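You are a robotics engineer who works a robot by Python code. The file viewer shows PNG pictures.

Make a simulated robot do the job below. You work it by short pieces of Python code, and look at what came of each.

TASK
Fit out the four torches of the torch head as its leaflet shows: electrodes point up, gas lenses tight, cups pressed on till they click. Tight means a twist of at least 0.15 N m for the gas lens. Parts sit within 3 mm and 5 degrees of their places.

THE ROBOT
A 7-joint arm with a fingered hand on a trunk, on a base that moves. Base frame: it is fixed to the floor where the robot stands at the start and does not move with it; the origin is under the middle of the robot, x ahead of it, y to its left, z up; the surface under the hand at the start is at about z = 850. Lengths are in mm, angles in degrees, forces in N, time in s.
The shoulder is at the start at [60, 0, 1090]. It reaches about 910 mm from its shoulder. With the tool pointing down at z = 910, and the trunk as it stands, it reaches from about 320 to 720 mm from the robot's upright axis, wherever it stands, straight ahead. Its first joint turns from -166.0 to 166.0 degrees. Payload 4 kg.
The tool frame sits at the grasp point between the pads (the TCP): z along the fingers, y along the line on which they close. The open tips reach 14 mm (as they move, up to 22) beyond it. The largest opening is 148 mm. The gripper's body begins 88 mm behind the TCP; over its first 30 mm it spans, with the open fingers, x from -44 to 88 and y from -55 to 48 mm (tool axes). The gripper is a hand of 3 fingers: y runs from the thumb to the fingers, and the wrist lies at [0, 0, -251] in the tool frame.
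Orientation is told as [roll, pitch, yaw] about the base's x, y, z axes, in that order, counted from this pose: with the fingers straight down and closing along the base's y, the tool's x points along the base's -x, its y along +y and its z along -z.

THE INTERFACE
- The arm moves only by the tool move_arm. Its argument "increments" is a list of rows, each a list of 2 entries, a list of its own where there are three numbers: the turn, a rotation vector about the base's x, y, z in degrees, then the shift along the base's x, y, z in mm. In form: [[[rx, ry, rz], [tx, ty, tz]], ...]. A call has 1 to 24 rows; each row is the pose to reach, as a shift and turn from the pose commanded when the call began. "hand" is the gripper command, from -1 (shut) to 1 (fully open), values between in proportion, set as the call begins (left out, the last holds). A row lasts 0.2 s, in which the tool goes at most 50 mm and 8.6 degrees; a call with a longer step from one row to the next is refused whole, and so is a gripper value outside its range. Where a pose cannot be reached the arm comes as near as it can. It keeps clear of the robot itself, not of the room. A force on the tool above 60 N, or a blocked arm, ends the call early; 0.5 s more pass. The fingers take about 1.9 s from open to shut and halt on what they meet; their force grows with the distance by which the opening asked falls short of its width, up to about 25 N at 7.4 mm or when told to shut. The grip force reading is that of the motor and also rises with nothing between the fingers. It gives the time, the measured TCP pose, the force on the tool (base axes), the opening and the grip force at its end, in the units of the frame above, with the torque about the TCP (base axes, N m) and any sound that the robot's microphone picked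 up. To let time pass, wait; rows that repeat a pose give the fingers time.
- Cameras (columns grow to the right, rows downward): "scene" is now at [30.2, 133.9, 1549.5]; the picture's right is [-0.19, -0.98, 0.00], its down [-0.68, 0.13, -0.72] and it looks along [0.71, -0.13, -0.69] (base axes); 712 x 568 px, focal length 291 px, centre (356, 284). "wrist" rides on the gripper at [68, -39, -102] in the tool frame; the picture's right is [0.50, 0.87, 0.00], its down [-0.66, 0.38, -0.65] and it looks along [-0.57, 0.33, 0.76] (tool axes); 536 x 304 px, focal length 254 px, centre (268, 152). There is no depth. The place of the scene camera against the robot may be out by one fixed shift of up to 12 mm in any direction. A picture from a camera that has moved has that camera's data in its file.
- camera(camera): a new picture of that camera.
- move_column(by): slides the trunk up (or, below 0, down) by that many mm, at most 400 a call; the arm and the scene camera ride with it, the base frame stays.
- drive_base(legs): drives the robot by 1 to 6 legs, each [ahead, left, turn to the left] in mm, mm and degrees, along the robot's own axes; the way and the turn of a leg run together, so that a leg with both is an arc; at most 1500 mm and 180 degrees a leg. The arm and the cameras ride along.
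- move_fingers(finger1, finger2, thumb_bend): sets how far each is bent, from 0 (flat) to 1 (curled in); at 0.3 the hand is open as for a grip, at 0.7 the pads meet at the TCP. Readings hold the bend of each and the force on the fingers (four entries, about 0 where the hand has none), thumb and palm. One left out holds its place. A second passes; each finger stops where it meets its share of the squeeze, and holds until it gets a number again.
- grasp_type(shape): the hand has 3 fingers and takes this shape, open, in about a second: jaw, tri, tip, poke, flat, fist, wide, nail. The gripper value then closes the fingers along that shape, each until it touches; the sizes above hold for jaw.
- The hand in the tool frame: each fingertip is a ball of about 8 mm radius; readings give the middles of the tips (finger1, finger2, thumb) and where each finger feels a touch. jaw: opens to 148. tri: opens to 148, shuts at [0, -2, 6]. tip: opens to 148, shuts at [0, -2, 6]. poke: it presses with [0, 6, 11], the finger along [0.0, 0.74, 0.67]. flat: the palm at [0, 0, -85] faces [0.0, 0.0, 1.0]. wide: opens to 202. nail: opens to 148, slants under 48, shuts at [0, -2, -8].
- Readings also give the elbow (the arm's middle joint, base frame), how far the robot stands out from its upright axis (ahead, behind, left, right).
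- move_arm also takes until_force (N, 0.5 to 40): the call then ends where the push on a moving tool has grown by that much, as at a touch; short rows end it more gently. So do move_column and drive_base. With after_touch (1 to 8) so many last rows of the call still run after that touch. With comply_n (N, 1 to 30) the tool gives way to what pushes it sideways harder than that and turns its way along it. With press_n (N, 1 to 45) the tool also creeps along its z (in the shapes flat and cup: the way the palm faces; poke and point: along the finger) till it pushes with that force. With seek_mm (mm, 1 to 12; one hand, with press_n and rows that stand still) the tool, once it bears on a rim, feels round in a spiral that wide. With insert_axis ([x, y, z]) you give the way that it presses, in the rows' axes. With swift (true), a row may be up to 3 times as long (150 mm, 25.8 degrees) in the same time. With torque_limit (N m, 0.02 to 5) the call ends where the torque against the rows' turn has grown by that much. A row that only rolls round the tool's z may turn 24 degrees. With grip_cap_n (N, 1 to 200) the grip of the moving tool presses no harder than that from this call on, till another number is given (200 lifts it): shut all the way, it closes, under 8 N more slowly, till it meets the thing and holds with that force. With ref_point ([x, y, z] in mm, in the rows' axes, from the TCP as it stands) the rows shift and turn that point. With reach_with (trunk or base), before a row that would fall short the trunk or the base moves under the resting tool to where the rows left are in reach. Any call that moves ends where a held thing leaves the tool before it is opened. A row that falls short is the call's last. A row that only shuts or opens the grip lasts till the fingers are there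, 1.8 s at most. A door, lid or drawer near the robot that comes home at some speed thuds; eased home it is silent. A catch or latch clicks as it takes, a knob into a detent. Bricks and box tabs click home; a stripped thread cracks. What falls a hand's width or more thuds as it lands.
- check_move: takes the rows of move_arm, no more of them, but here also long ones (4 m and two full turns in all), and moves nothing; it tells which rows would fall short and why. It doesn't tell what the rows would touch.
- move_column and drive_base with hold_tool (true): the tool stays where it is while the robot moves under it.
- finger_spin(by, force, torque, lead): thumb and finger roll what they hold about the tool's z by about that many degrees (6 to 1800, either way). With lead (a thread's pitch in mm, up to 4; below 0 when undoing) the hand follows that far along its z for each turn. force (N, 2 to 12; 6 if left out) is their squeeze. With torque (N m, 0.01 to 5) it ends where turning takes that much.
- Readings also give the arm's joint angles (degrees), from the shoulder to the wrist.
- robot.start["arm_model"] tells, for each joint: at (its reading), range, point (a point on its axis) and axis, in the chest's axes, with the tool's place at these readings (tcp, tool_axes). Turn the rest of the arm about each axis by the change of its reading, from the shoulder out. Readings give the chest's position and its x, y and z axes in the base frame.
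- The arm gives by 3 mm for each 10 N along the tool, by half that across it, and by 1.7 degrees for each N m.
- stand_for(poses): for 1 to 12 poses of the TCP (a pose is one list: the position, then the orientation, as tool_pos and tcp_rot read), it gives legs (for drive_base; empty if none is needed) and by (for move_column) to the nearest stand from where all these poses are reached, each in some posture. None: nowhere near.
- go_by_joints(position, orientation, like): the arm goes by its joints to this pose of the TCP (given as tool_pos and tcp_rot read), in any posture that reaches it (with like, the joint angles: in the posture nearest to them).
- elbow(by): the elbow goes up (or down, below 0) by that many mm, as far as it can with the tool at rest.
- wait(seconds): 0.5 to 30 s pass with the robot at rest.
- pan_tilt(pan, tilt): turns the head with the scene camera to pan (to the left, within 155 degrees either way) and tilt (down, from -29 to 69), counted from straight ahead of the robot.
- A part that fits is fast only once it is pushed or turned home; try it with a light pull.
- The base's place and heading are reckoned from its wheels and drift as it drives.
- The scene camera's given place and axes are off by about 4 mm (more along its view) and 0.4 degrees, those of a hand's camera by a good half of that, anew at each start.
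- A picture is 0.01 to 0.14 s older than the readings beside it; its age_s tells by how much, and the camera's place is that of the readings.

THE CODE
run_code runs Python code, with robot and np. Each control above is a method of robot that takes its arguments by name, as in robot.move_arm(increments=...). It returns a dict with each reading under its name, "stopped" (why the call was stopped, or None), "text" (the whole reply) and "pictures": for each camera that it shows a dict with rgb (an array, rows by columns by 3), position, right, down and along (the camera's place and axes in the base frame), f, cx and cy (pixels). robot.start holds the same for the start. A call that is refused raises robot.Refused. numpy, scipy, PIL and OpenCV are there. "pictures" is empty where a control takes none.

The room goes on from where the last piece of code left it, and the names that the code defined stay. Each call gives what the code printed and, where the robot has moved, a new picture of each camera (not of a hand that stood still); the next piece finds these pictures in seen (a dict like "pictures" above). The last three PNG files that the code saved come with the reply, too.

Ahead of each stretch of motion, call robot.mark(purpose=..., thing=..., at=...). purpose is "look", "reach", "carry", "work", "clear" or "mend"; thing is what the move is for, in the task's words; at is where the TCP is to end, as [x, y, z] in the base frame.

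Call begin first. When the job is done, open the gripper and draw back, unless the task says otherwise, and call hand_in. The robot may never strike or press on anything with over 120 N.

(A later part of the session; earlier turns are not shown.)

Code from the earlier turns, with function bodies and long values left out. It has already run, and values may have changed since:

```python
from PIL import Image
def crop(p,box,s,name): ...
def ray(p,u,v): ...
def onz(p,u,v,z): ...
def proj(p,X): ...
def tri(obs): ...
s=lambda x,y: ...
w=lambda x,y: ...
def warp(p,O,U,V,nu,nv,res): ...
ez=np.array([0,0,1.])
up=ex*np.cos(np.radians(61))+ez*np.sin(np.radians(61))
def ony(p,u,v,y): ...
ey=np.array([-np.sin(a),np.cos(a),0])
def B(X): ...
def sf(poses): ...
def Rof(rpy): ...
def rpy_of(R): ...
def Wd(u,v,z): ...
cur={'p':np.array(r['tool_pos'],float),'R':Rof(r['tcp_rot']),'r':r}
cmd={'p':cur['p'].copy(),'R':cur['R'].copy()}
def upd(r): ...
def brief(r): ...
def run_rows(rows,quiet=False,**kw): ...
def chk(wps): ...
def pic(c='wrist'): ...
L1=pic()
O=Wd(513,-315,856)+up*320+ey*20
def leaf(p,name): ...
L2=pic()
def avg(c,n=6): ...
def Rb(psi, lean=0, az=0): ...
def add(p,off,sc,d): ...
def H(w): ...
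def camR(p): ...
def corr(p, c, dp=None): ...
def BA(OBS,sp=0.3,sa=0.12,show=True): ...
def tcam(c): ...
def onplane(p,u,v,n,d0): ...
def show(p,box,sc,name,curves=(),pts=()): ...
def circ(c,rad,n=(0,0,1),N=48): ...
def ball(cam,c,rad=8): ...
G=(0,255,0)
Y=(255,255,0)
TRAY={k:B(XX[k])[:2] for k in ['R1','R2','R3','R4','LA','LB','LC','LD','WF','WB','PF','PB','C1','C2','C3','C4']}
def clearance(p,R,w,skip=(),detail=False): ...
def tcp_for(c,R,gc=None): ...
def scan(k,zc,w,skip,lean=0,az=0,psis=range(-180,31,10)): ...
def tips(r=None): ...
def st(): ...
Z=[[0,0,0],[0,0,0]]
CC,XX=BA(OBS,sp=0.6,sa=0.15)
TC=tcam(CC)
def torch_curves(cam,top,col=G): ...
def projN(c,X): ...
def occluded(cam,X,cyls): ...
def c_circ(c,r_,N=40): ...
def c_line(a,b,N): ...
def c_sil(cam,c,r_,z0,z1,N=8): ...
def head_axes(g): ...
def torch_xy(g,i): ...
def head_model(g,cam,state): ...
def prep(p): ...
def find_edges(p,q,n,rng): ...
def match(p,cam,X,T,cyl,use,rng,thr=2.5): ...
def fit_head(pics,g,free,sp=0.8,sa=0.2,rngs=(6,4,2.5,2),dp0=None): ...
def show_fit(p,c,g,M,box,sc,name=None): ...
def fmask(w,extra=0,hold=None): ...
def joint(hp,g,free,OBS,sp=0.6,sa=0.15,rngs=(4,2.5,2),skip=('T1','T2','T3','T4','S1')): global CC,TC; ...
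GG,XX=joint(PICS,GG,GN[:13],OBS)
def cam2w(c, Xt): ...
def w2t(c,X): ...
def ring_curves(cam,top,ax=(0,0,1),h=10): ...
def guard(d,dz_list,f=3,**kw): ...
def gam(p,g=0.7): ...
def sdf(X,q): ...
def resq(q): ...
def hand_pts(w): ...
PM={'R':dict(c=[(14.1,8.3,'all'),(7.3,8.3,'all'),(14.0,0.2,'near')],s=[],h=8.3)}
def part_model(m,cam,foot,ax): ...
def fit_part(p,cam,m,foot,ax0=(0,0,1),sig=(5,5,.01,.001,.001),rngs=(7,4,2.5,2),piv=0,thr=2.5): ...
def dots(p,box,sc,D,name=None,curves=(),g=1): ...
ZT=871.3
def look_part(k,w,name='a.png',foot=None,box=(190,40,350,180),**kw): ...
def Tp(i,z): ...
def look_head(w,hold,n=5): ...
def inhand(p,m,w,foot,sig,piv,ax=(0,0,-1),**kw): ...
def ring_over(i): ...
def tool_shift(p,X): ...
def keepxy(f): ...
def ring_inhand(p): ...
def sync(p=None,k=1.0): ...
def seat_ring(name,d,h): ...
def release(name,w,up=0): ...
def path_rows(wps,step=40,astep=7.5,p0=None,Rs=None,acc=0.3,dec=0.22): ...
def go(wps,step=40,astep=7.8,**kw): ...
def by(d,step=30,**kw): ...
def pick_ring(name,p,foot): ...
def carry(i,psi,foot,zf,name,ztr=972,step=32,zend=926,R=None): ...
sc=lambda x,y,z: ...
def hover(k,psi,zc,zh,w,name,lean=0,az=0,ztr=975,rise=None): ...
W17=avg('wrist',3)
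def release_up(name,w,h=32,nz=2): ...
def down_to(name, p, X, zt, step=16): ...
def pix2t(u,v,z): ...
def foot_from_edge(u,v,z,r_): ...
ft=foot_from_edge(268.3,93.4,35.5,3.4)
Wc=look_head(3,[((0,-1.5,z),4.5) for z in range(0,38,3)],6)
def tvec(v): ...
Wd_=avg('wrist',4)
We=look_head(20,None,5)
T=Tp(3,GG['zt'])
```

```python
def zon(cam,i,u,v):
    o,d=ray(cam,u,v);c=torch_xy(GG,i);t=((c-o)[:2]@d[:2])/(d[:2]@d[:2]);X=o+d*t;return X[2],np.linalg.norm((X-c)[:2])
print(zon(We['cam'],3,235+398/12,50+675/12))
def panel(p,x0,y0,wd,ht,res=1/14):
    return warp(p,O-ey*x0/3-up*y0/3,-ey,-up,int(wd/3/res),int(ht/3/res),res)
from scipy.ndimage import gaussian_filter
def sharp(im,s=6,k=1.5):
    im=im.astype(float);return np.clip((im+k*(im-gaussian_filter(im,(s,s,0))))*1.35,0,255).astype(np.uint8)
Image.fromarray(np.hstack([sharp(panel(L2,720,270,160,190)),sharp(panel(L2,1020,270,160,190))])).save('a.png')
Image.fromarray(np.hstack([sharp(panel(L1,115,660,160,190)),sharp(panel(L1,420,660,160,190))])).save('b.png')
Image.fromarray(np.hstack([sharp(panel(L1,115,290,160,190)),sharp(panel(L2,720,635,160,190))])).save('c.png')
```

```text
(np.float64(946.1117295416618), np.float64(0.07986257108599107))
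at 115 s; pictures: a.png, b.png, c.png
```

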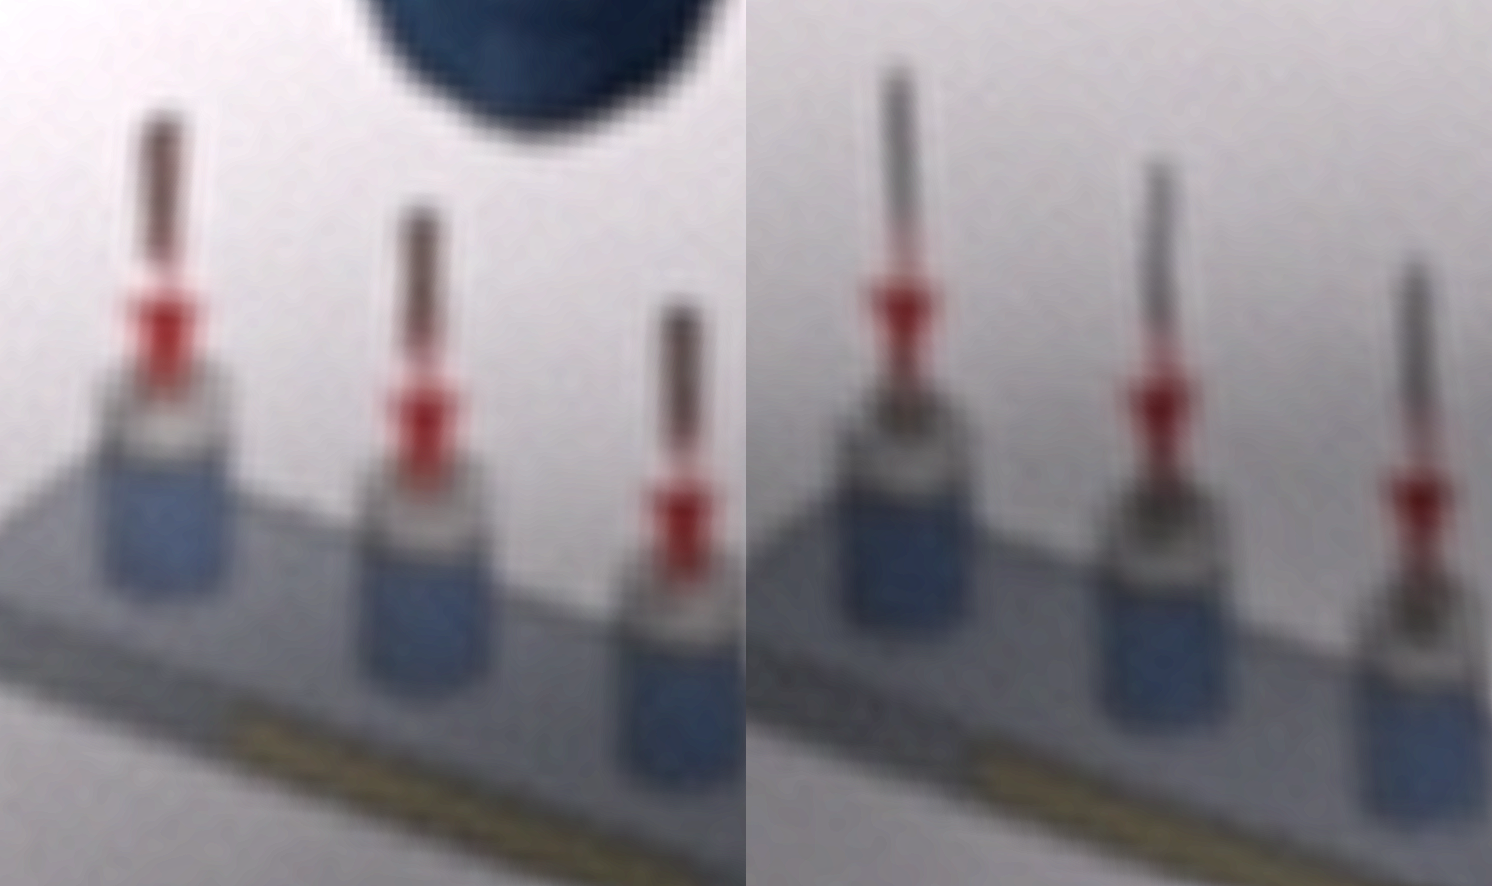

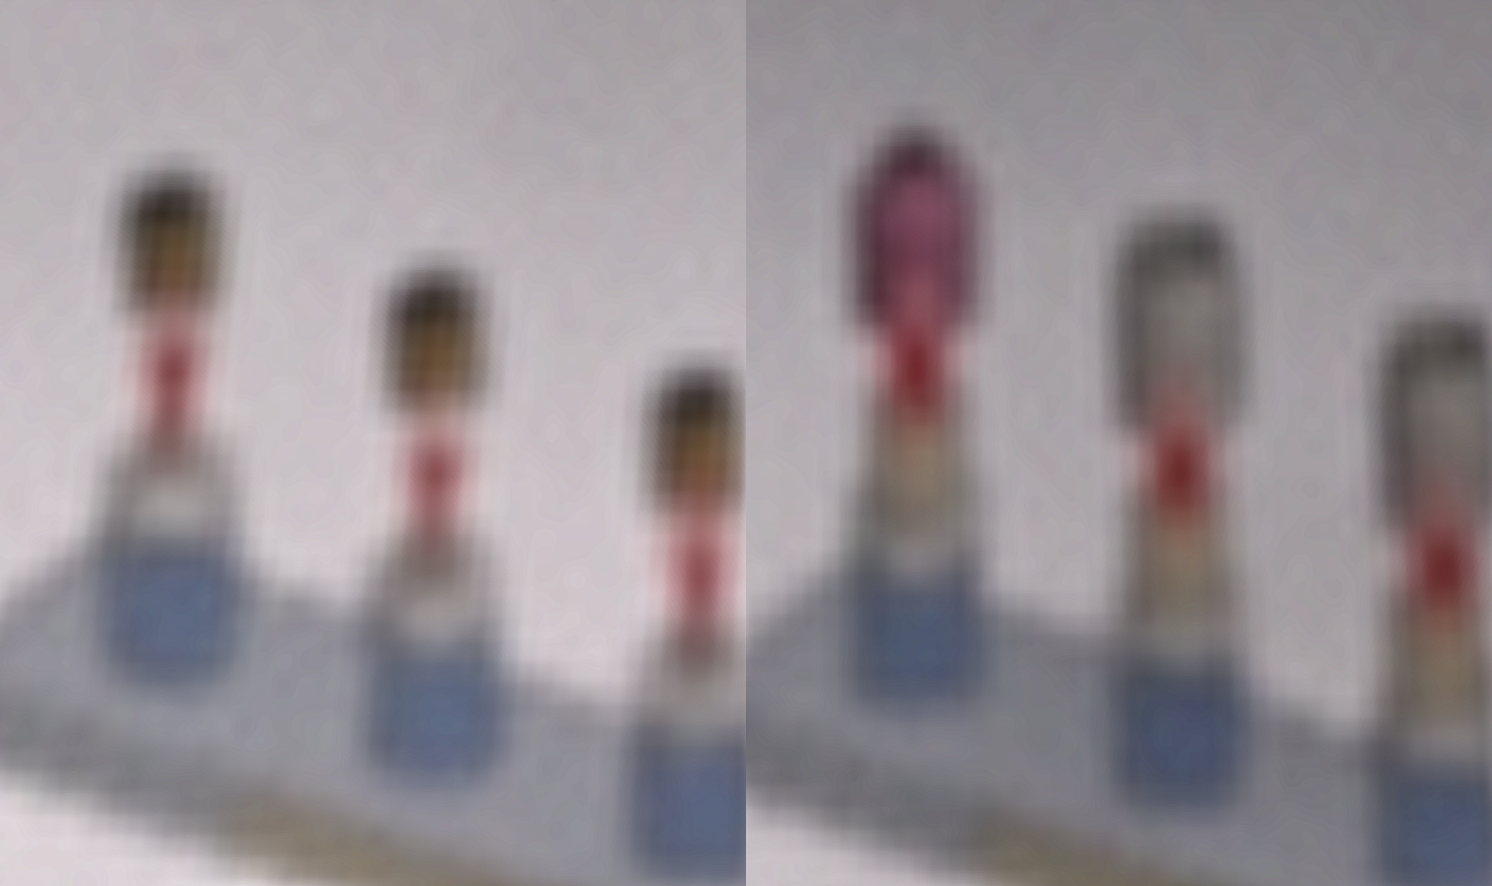

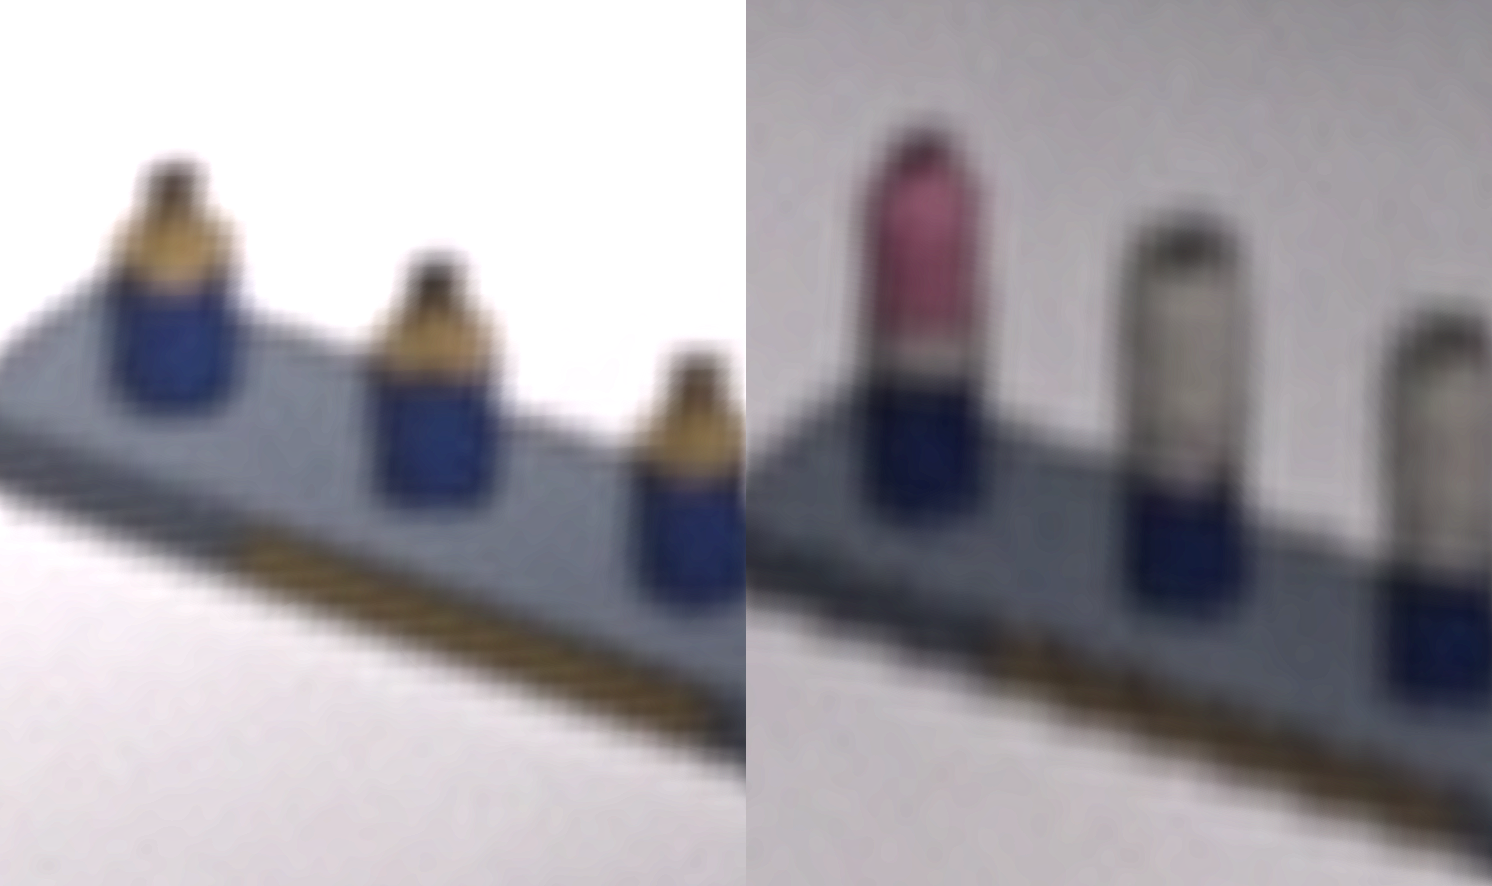

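```python
STATE=[1,1,1,2]
def head_model(g,cam,state):
    U,V,O_=head_axes(g);cv=[];cyl=[];use=[]
    for i in range(4):
        c=torch_xy(g,i);s_=state[i]
        cyl+=[(c[0],c[1],g['zp'],g['zs'],g['rb']),(c[0],c[1],g['zs'],g['zt'],g['rs'])]
        cv+=c_sil(cam,c,g['rb'],g['zp']+2,g['zs']-8)+[c_circ(c+ez*g['zp'],g['rb']),c_circ(c+ez*g['zs'],g['rb'])]
        if s_>=1: cyl+=[(c[0],c[1],g['zs'],g['zs']+g['hr'],g['rr'])]
        if s_<2: cv+=[c_circ(c+ez*(g['zt']-.5),g['rs'],20)]
        if s_ in(2,3): cyl+=[(c[0],c[1],g['zt'],946,4)]
        if s_>=3: cyl+=[(c[0],c[1],g['zt'],972,2.2)]
        if s_==4: cyl+=[(c[0],c[1],g['zs'],g['zs']+38,11)]
        if s_==5: cyl+=[(c[0],c[1],g['zs']+2,g['zs']+53,14.2)]
    P_=lambda a,b:O_+U*a+V*b+ez*g['zp']
    cv+=[c_line(P_(g['uf'],g['vl']),P_(g['uf'],g['vr']),60),c_line(P_(g['ub'],g['vl']),P_(g['ub'],g['vr']),60),c_line(P_(g['uf'],g['vl']),P_(g['ub'],g['vl']),16),c_line(P_(g['uf'],g['vr']),P_(g['ub'],g['vr']),16)]
    X=np.vstack([a for a,b in cv]);T=np.vstack([b for a,b in cv])
    rel=cam['position']-O_;use=np.ones(len(X),bool);n=len(X)-152
    use[n:n+60]=rel@U>g['uf'];use[n+60:n+120]=rel@U<g['ub'];use[n+120:n+136]=rel@V<g['vl'];use[n+136:]=rel@V>g['vr']
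    return X,T,cyl,use
PM['C']=dict(c=[(3.65,20.8,'all'),(1.9,20.8,'all')],s=[(3.55,1,19)],h=21)
def see_collet(k,w=20):
    p,f=look_part(k,w,box=(235,55,305,125),rngs=(5,3,2,1.5),sig=(3,3,.01,1.5,1.5),piv=20.8);return p,f
def look_part(k,w,name='a.png',foot=None,box=(190,40,350,180),sc=None,**kw):
    p=avg('wrist',4);p['mask']=fmask(w);c=corr(p,CC);p['cam']=c;m=PM[k[0]]
    f0=Wd(*TRAY[k],ZT) if foot is None else foot
    f_,a_,D=fit_part(p,c,m,f0,**kw);top=f_+a_*m['h'];p['top']=top
    dots(p,box,sc or int(900/(box[2]-box[0])),[D],name,g=0.7)
    print(k,'foot',B(f_),'top',B(top),'map',TRAY[k],'top in tool',w2t(c,top),'tool by camera',B(cam2w(c,[0,0,0])))
    return p,f_
PM['C']['h']=20.8
r=hover('C3',-162,887.5,938,20,'second collet',rise=0)
Wa,fa=see_collet('C3')
```

```text
t 117.8 pos [847.6, 35.9, 936.9] rot [0.1, 0.2, -152.5] F [-0.8, 0.1, 0.6] M [-0.01, 0.02, 0.01] w 21.4 gf 0.1 stop None
    joints allow a turn about the tool's z of: [150.0, -280.0]
  bench [ 840.96 -111.83  936.9 ] cmd [ 841.25 -112.41  938.  ] tips [[16.1, 9.0, 6.5], [-16.7, 9.3, 5.9], [0.0, -18.1, 5.4]] centre [-0.38  0.46  5.93] dia 21.1 ff [0.0, 0.0, 0.1, 0.2, 0.1, 0.0] J [-13.6, 45.4, -31.8, 92.3, 29.0, 50.5, 43.1]
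C3 foot [ 841.88 -109.58  871.3 ] top [ 841.98 -109.48  892.1 ] map [ 841.07 -111.52] top in tool [ 1.08 -1.3  44.87] tool by camera [ 841.22 -110.95  936.97]
at 118 s; pictures: scene, wrist, a.png
```

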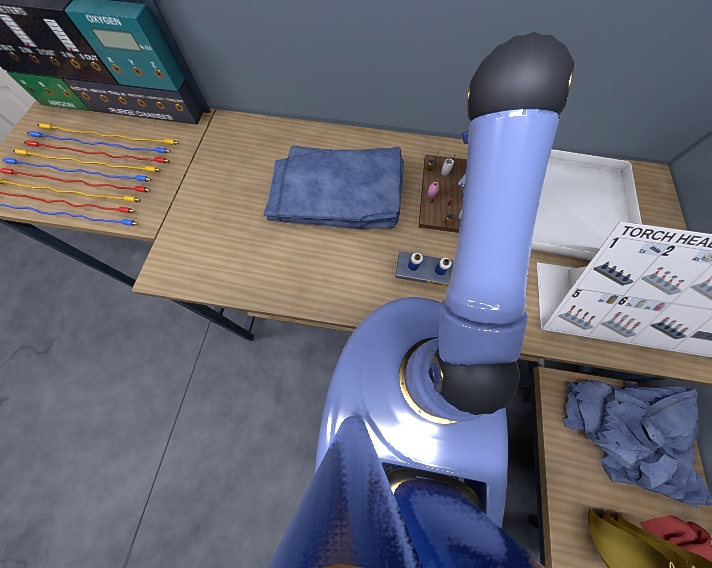

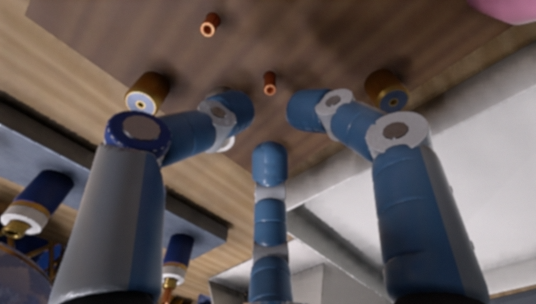

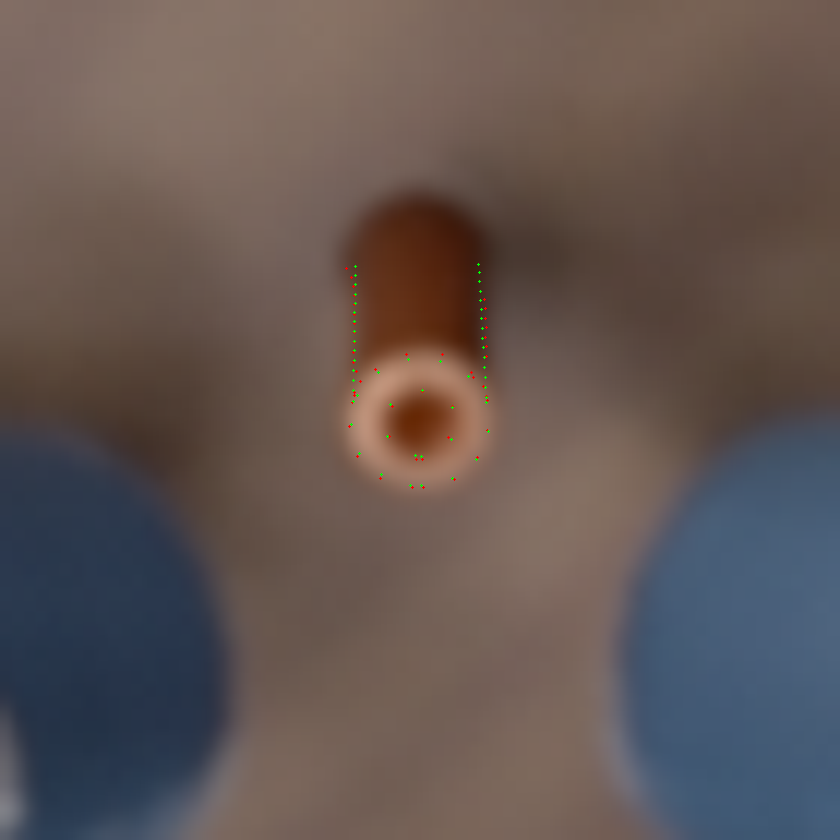

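```python
GC=np.array([-0.1,-1.7,5.9])
PM['Cf']=dict(c=[(3.45,0.3,'near')],s=[(3.6,0.8,8)],h=35)
def collet_foot(p,z=36.2):
    q=dict(p);q['mask']=np.zeros((304,536),np.uint8);q['mask'][102:]=1;q.pop('lab',None)
    f_,a_,D=fit_part(q,TC,PM['Cf'],[0,-2,z],(0,0,-1),sig=(3,3,.01,.01,.01),rngs=(4,3,2,1.5),thr=1.5);print('foot in tool',f_);return f_,D
def pick_collet(k,name,i,psi):
    down_to(name,Wa,Wa['top'],1.5)
    r=run_rows([Z]*3,hand=-1,grip_cap_n=7);st();assert 2.5<r['grip_width']<8
    robot.mark(purpose="carry",thing=name,at=Tp(i,948).tolist())
    r=run_rows([[[0,0,0],[0,0,z]] for z in (2,6,11,18,30,45,60,70,74)]);TRAY.pop(k)
    p=avg('wrist',4);sync(p,0.5);f_,D=collet_foot(p);dots(p,(245,80,295,145),12,[D],'c.png',g=.6)
    r=carry(i,psi,f_,937,name,ztr=985,zend=948)
    return f_
def over_bore(i,f_):
    p=look_head(3,[((0,-1.5,z),4.5) for z in range(0,38,3)],6);T=Tp(i,GG['zt']);t=w2t(p['cam'],T)
    print('torch in tool',t,'by readings',w2t(corr(p,CC),T),'offset',t-f_)
    dots(p,(235,50,305,140),11,[p['D']],'a.png',[(p['cam'],circ(T,6.1),Y),(TC,circ(f_,3.45),(0,255,255))],g=.7);dots(p,(100,0,536,190),3,[p['D']],'b.png')
    return p,t-f_
ft=pick_collet('C3','second collet',2,-175)
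Wc,off=over_bore(2,ft)
```

```text
t 119.7 pos [849.0, 34.3, 894.4] rot [0.1, 0.0, -151.9] F [-0.4, 0.5, 0.3] M [-0.01, -0.03, 0.01] w 21.4 gf 0.1 stop None
    joints allow a turn about the tool's z of: [150.0, -280.0]
  bench [ 842.06 -113.65  894.4 ] cmd [ 842.5  -112.43  894.63] tips [[16.1, 9.0, 6.5], [-16.7, 9.3, 5.9], [0.0, -18.1, 5.4]] centre [-0.38  0.46  5.93] dia 21.1 ff [0.1, 0.1, 0.0, 0.0, 0.0, 0.0] J [-12.7, 50.5, -30.6, 92.0, 32.6, 46.6, 40.3]
t 121.3 pos [850.0, 35.6, 893.4] rot [0.1, 0.0, -151.9] F [0.2, -0.3, 0.2] M [-0.03, 0.0, -0.02] w 5.4 gf 4.9 stop None
    mean force: [0.14, -0.01, 0.03]
    touch: [[4.1, 0.4, 5.9], [-2.6, 0.6, 7.1], [0.2, -5.0, 5.7]]
    joints allow a turn about the tool's z of: [150.0, -280.0]
  bench [ 843.27 -112.54  893.4 ] cmd [ 842.5  -112.43  894.63] tips [[8.3, 5.2, 5.1], [-7.3, 4.2, 5.4], [-0.4, -11.1, 5.2]] centre [ 0.89 -1.31  5.23] dia 3.7 ff [3.8, 4.2, 0.1, 0.0, 4.4, 0.0] J [-12.7, 50.5, -30.6, 92.0, 32.6, 46.6, 40.3]
t 123.5 pos [848.4, 34.5, 968.0] rot [0.1, 0.1, -151.9] F [0.0, -0.1, 0.3] M [0.03, 0.01, -0.01] w 5.5 gf 4.7 stop None
    touch: [[3.9, -0.2, 5.7], [-3.3, -0.1, 6.5], [-0.1, -5.0, 5.5]]
    joints allow a turn about the tool's z of: [150.0, -270.0]
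foot in tool [-0.35 -2.12 36.2 ]
t 125.9 pos [634.0, -15.0, 972.6] rot [0.1, 0.0, -164.8] F [0.2, 1.3, 0.0] M [0.04, 0.0, 0.0] w 5.4 gf 6.8 stop None
    touch: [[4.8, -0.1, 5.9], [-2.1, -0.5, 5.7], [0.1, -4.9, 5.7]]
    joints allow a turn about the tool's z of: [170.0, -240.0]
  bench [ 621.76 -124.87  972.6 ] cmd [ 622.74 -124.14  973.2 ] tips [[8.1, 3.9, 6.1], [-6.8, 3.9, 5.6], [-0.1, -10.7, 5.5]] centre [ 0.65 -1.52  5.73] dia 2.4 ff [5.3, 5.3, 0.1, 0.1, 6.2, 0.0] J [-25.6, 14.3, -45.8, 137.8, 18.6, 33.6, 49.8]
head fit dp [ 0.94 -1.37  2.32  0.1   0.02 -0.02] n 147 tool [ 622.36 -124.89  974.51]
torch in tool [ 0.1  -2.75 42.55] by readings [ 0.65 -1.26 40.23] offset [ 0.44 -0.63  6.35]
at 126 s; pictures: scene, wrist, c.png, a.png, b.png
```

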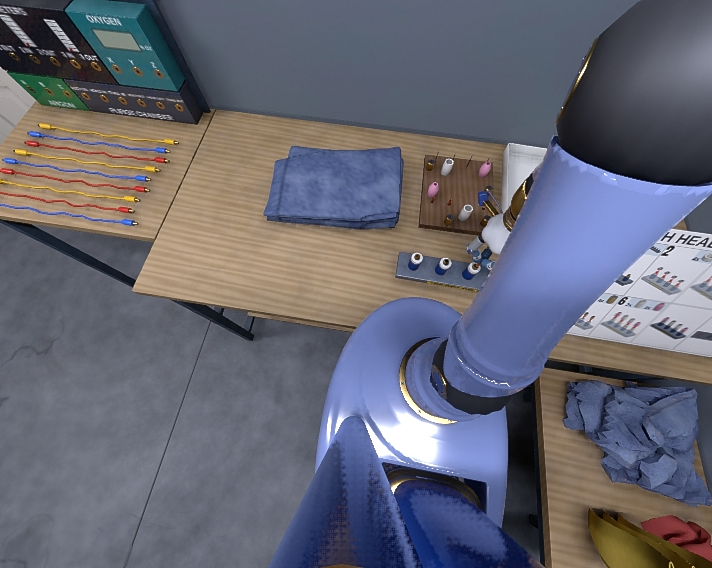

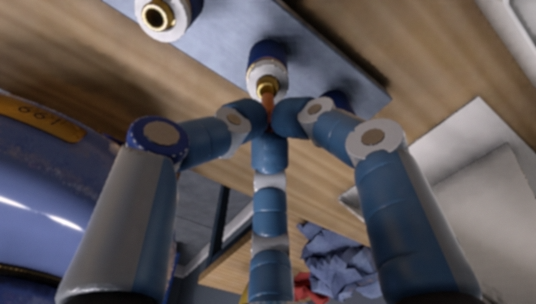

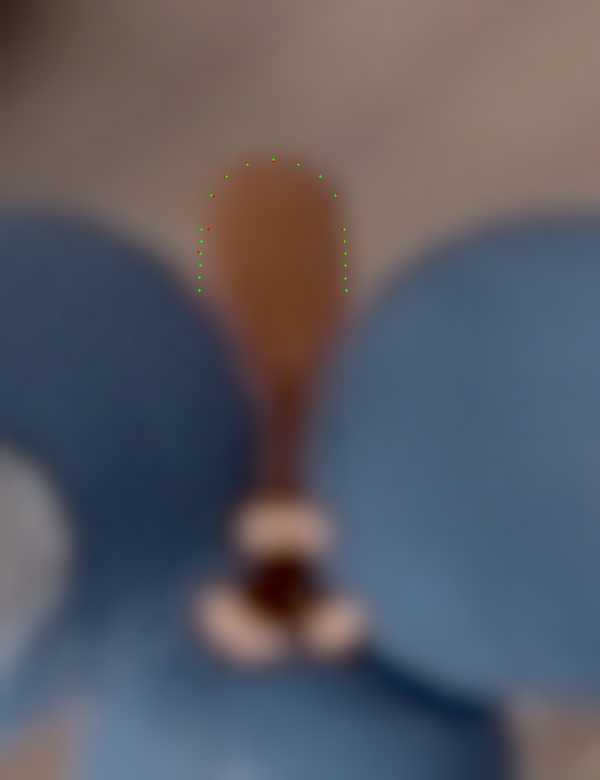

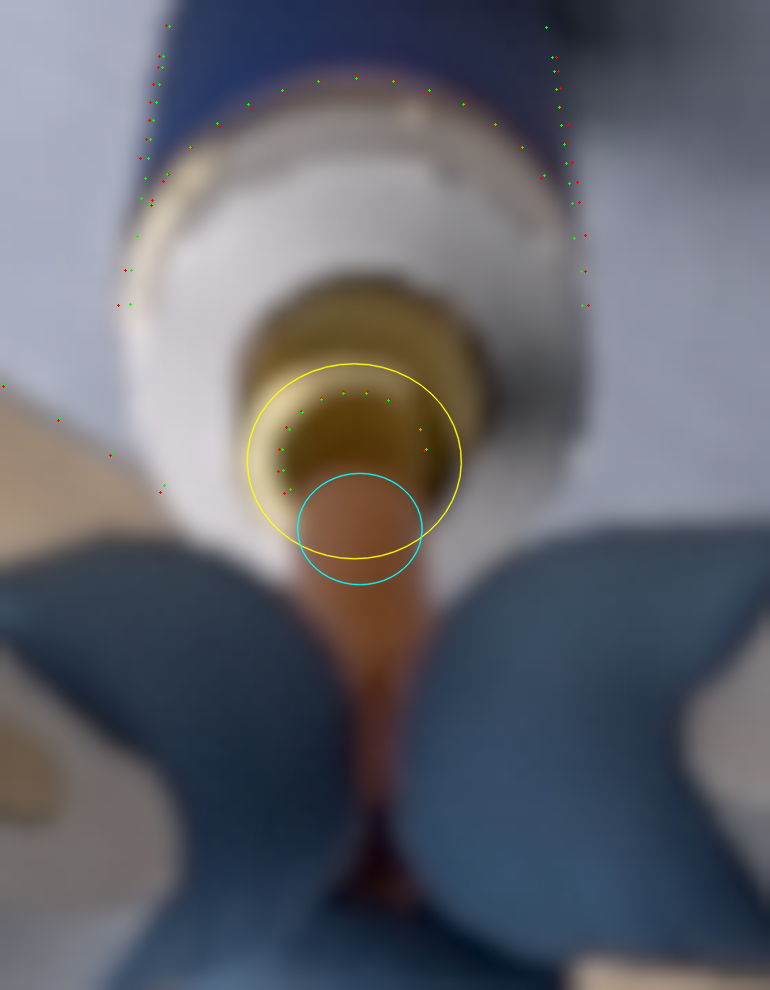

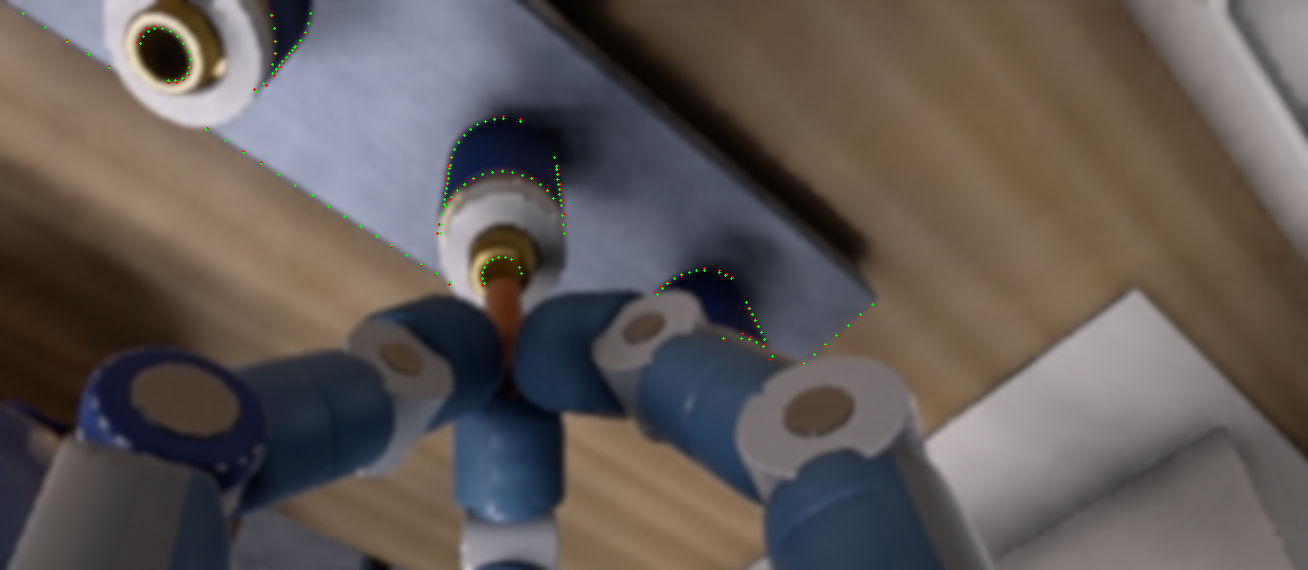

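```python
def feed(name,i,off,gap,depth=22,f=2.5,zend=948):
    robot.mark(purpose="carry",thing=name,at=Tp(i,zend).tolist())
    zs=[max(.5,gap-4)]+[gap+x for x in(-2.5,-1.5,-.5,.5,1.5,3,5.5) if gap+x>max(.5,gap-4)]
    z=zs[-1]
    while z<gap+depth-6: z+=3.5;zs.append(z)
    while z<gap+depth+1.5: z+=1.3;zs.append(z)
    r=guard(tvec(off),zs,f);st();p=avg('wrist',4);show(gam(p,.7),(235,60,305,150),10,'a.png');return r,p
r,Wd_=feed('second collet',2,[1.15,-1.0],4.8,21)
```

```text
t 128.8 pos [635.7, -13.9, 955.1] rot [0.1, 0.0, -164.8] F [-1.9, 0.4, 0.4] M [-0.02, 0.01, 0.03] w 5.4 gf 6.9 stop stopped in row 12: the force on the tool changed by as much as was asked; the commanded pose now lies on the row's line, as far along as the tool got
    touch: [[4.1, 1.3, 6.9], [-2.0, 1.0, 5.7], [0.5, -4.0, 5.4]]
    joints allow a turn about the tool's z of: [170.0, -300.0]
    stopped in row 12: the force on the tool changed by as much as was asked; the commanded pose now lies on the row's line, as far along as the tool got
  bench [ 623.63 -124.08  955.1 ] cmd [ 623.8  -123.05  955.1 ] tips [[8.1, 3.9, 6.1], [-6.8, 3.9, 5.6], [-0.1, -10.7, 5.5]] centre [ 0.65 -1.52  5.73] dia 2.4 ff [5.3, 5.3, 0.1, 0.0, 6.3, 0.1] J [-22.3, 17.6, -42.3, 138.3, 23.4, 30.7, 45.7]
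at 129 s; pictures: scene, wrist, a.png
```

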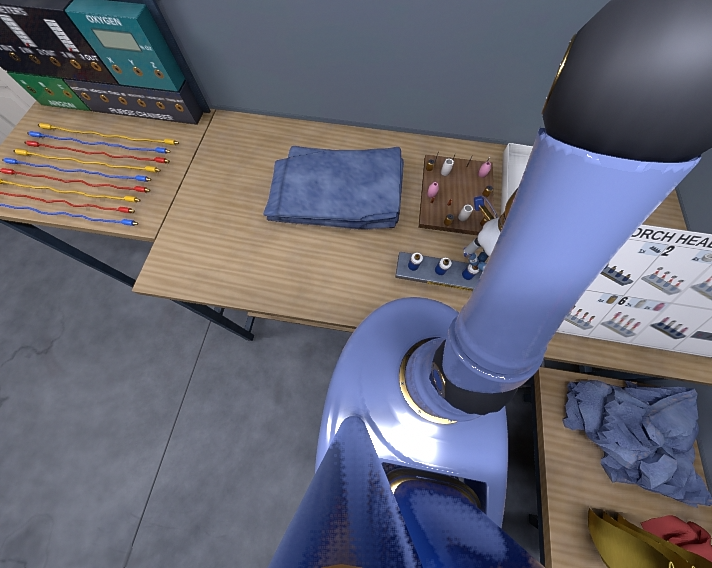

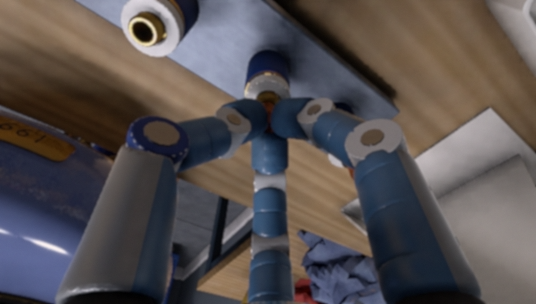

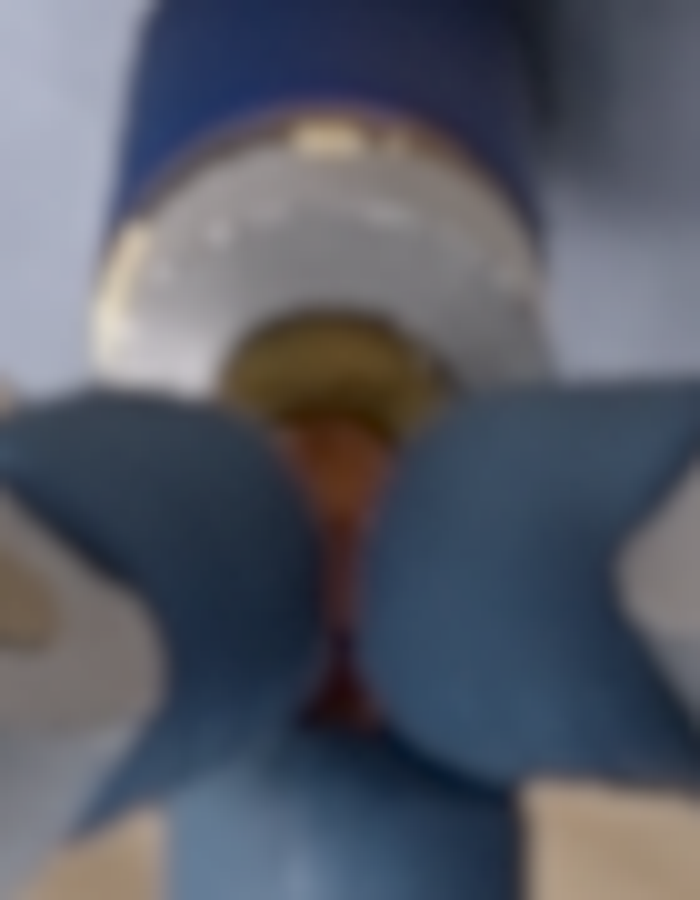

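```python
r=guard(np.array([-0.7,0.1,0]),[0.5,2,3.5,5,6.2,7.4,8.6,9.8],3);st()
release_up('second collet',20,h=26,nz=3);STATE[2]=2
def check_top(i,z=946):
    p=look_head(20,None,5);T=Tp(i,z)
    dots(p,(235,50,305,130),11,[],'a.png',[(p['cam'],circ(T,3.65),G),(p['cam'],circ(Tp(i,GG['zt']),6.1),Y)],g=.7);return p
We=check_top(2)
```

```text
t 131.0 pos [634.1, -13.0, 947.0] rot [0.1, 0.0, -164.8] F [-1.7, -0.1, -0.4] M [-0.03, 0.01, 0.02] w 6.4 gf 6.3 stop stopped in row 8: the force on the tool changed by as much as was asked; the commanded pose now lies on the row's line, as far along as the tool got
    touch: [[4.0, 0.8, 6.6], [-3.3, 1.1, 6.4], [0.6, -5.6, 5.5]]
    joints allow a turn about the tool's z of: [170.0, -300.0]
    stopped in row 8: the force on the tool changed by as much as was asked; the commanded pose now lies on the row's line, as far along as the tool got
  bench [ 622.21 -122.91  947.  ] cmd [ 623.12 -122.83  947.  ] tips [[8.0, 3.9, 5.4], [-8.0, 4.3, 5.8], [0.2, -9.7, 5.3]] centre [-0.11 -0.48  5.5 ] dia 2.4 ff [5.0, 5.7, 0.1, 0.1, 6.0, 0.1] J [-21.0, 18.8, -40.9, 138.6, 25.3, 29.4, 44.0]
head fit dp [ 1.01 -0.52  0.18  0.09  0.    0.08] n 115 tool [ 623.51 -122.59  975.39]
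at 134 s; pictures: scene, wrist, a.png
```

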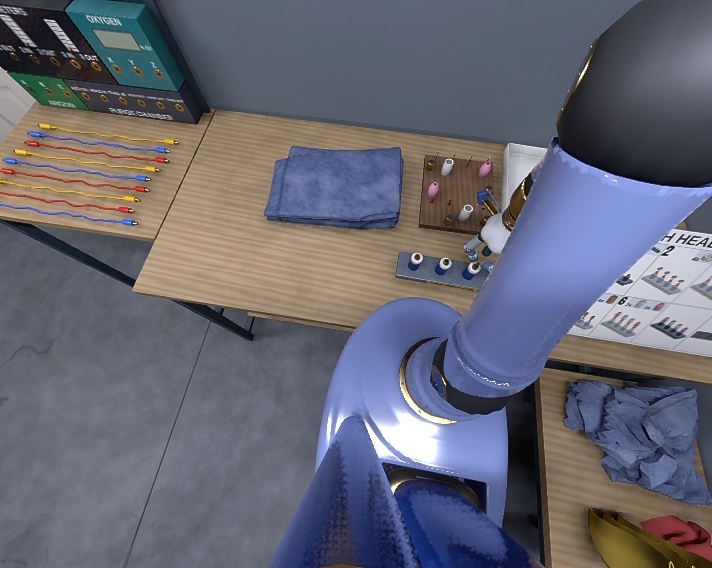

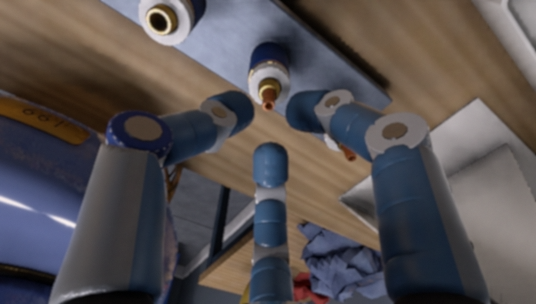

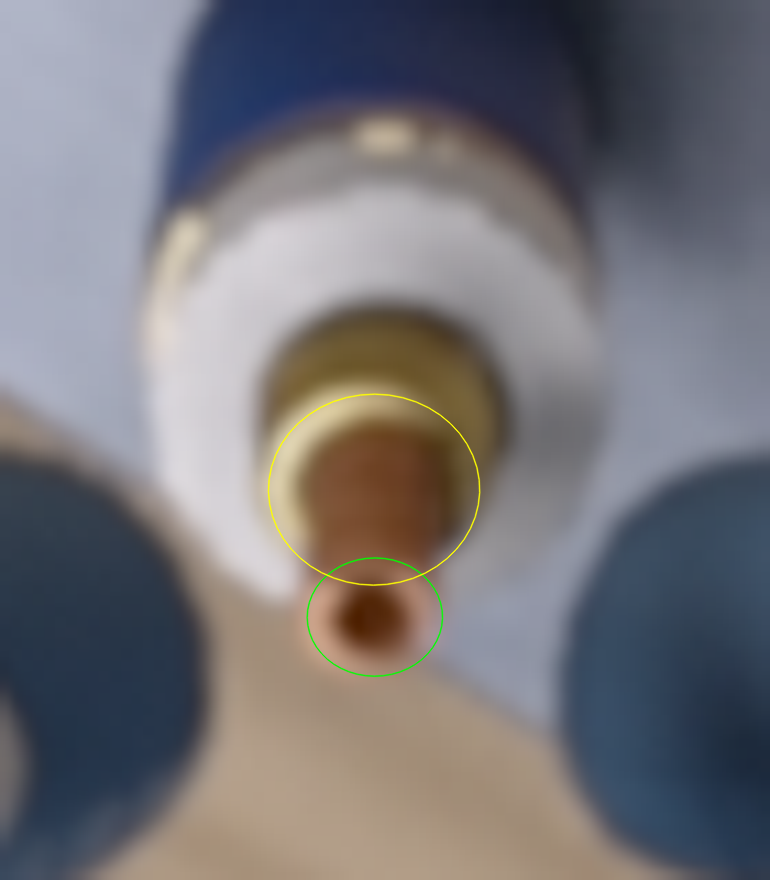

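```python
scan('C2',887.5,20,[],psis=range(-200,-119,5))
r=hover('C2',-127,887.5,938,20,'third collet',rise=0)
Wa,fa=see_collet('C2')
```

```text
C2 -200:2.6PF -195:3.7PF -190:5.2PF -185:3.4WF -180:1.3WF -175:-0.4WF -170:-1.6WF -165:-2.0WF -160:-1.8WF -155:-0.9WF -150:0.6WF -145:2.6WF -140:5.0WF -135:7.7WF -130:10.6WF -125:13.6WF -120:13.1PF
t 136.0 pos [838.8, 83.8, 939.4] rot [0.0, 0.0, -117.2] F [0.2, -0.3, -0.8] M [-0.02, 0.03, 0.0] w 20.6 gf 0.1 stop None
    joints allow a turn about the tool's z of: [180.0, -250.0]
  bench [840.61 -63.13 939.4 ] cmd [841.81 -62.77 938.  ] tips [[14.8, 9.0, 6.8], [-16.2, 9.1, 6.4], [-0.6, -17.5, 6.2]] centre [-0.73  0.3   6.47] dia 19.6 ff [0.1, 0.0, 0.1, 0.0, 0.1, 0.0] J [-13.6, 42.7, -23.3, 93.2, 20.9, 48.5, 19.1]
C2 foot [839.33 -61.68 871.3 ] top [839.46 -61.54 892.1 ] map [840.39 -61.83] top in tool [ 0.54 -2.12 48.49] tool by camera [840.88 -63.21 940.59]
at 136 s; pictures: scene, wrist, a.png
```

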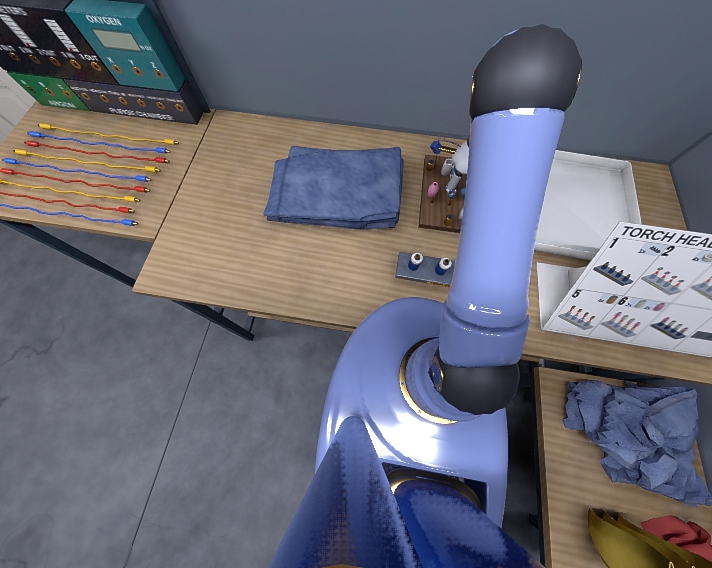

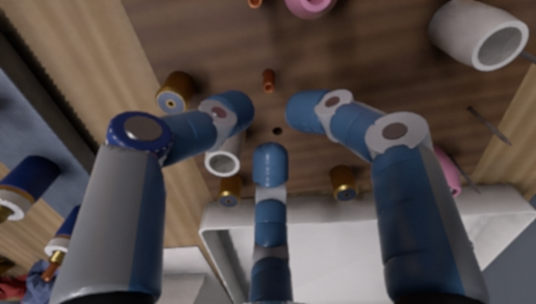

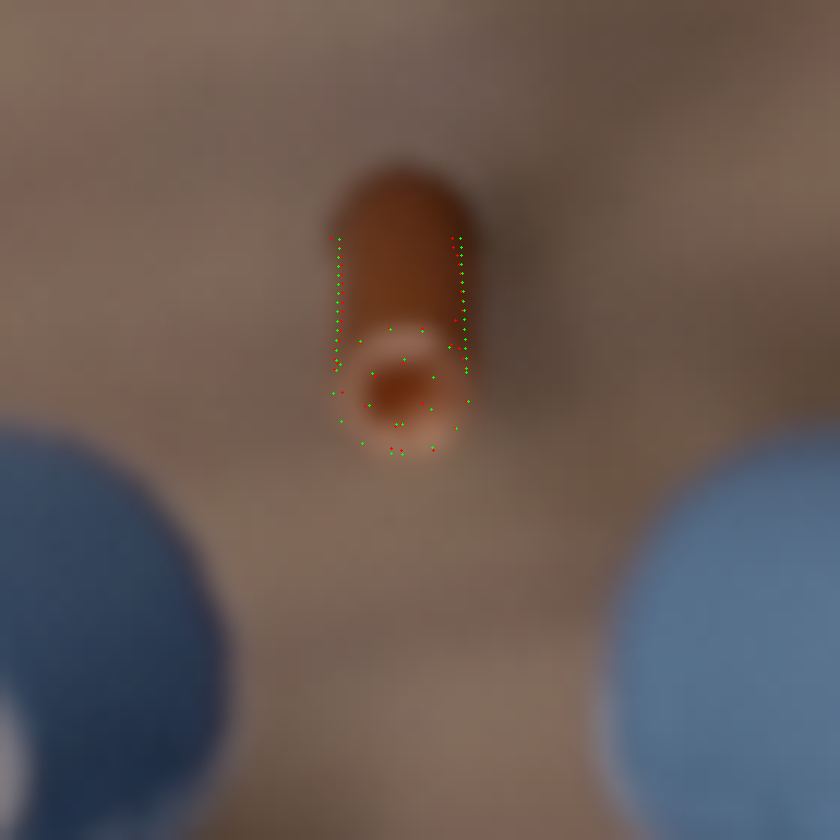

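```python
def pick_collet(k,name,i,psi,zt=0.8):
    down_to(name,Wa,Wa['top'],zt)
    p0=avg('wrist',3);p0['mask']=fmask(20)
    f_,a_,D0=fit_part(p0,TC,PM['C'],[0,-1.7,zt+20.8],(0,0,-1),sig=(3,3,.01,1.5,1.5),rngs=(4,3,2,1.5),piv=20.8)
    zr=0.5*(cur['p'][2]+cam2w(corr(p0,CC),[0,0,0])[2])-892.1;print('top before closing',f_+a_*20.8,'z by readings',zr)
    r=run_rows([Z]*3,hand=-1,grip_cap_n=7);st();assert 2.5<r['grip_width']<8
    robot.mark(purpose="carry",thing=name,at=Tp(i,948).tolist())
    r=run_rows([[[0,0,0],[0,0,z]] for z in (2,6,11,18,30,45,60,70,74)]);TRAY.pop(k)
    p=avg('wrist',4);sync(p,0.5);f_,D=collet_foot(p,35+0.5*(zr+zt));dots(p,(245,80,295,145),12,[D],'c.png',g=.6)
    r=carry(i,psi,f_,937,name,ztr=985,zend=948)
    return f_
ft=pick_collet('C2','third collet',1,-180)
Wc,off=over_bore(1,ft)
```

```text
t 137.7 pos [838.6, 84.4, 891.3] rot [0.0, 0.0, -117.2] F [-0.5, -1.1, -1.2] M [-0.01, -0.02, 0.01] w 20.6 gf 0.0 stop None
    joints allow a turn about the tool's z of: [180.0, -250.0]
  bench [840.52 -62.5  891.3 ] cmd [841.86 -62.01 890.31] tips [[14.8, 9.0, 6.8], [-16.2, 9.1, 6.4], [-0.6, -17.5, 6.2]] centre [-0.73  0.3   6.47] dia 19.6 ff [0.0, 0.1, 0.0, 0.0, 0.0, 0.1] J [-12.1, 47.7, -21.0, 93.4, 22.8, 43.1, 17.8]
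top before closing [ 0.24 -2.08  0.8 ] z by readings -0.43126358059816994
t 139.3 pos [838.2, 84.6, 891.4] rot [0.0, 0.0, -117.2] F [-0.5, 0.5, -0.4] M [0.01, 0.0, -0.01] w 4.5 gf 6.7 stop None
    mean force: [-0.49, 0.12, 0.19]
    touch: [[2.4, 2.3, 5.2], [-3.2, 2.7, 4.9], [-0.2, -2.6, 5.3]]
    joints allow a turn about the tool's z of: [180.0, -250.0]
  bench [840.16 -62.24 891.4 ] cmd [841.86 -62.01 890.31] tips [[8.4, 5.5, 5.8], [-9.4, 5.8, 4.5], [-0.4, -9.7, 5.8]] centre [-0.59  0.55  5.37] dia 4.5 ff [5.7, 5.3, 0.1, 0.0, 6.1, 0.0] J [-12.1, 47.7, -21.0, 93.5, 22.8, 43.1, 17.8]
t 141.6 pos [839.5, 84.2, 964.8] rot [0.0, 0.0, -117.2] F [0.5, -0.5, -0.1] M [-0.01, 0.02, -0.01] w 4.3 gf 6.8 stop None
    touch: [[2.8, 2.6, 4.7], [-3.7, 2.5, 5.1], [0.0, -2.5, 5.6]]
    joints allow a turn about the tool's z of: [180.0, -250.0]
foot in tool [-0.81  0.04 35.18]
t 144.4 pos [622.1, 59.1, 973.4] rot [0.2, 0.0, -169.9] F [-1.4, 0.0, -0.4] M [0.01, -0.03, -0.01] w 4.4 gf 7.2 stop None
    touch: [[3.0, 3.1, 5.7], [-4.8, 3.9, 4.8], [-0.5, -3.5, 5.8]]
    joints allow a turn about the tool's z of: [150.0, -260.0]
  bench [622.91 -49.82 973.4 ] cmd [623.81 -50.2  972.18] tips [[8.4, 5.5, 5.8], [-9.4, 5.8, 4.5], [0.4, -8.6, 5.7]] centre [-0.57  1.27  5.33] dia 3.8 ff [6.5, 6.1, 0.1, 0.1, 5.4, 0.0] J [-39.6, 12.0, -44.5, 139.9, 15.4, 32.3, 72.7]
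head fit dp [ 0.52 -1.19  1.37  0.1  -0.17 -0.08] n 185 tool [623.02 -49.99 974.64]
torch in tool [-0.19  0.08 42.67] by readings [ 0.25  1.3  41.3 ] offset [0.62 0.04 7.48]
at 144 s; pictures: scene, wrist, c.png, a.png, b.png
```

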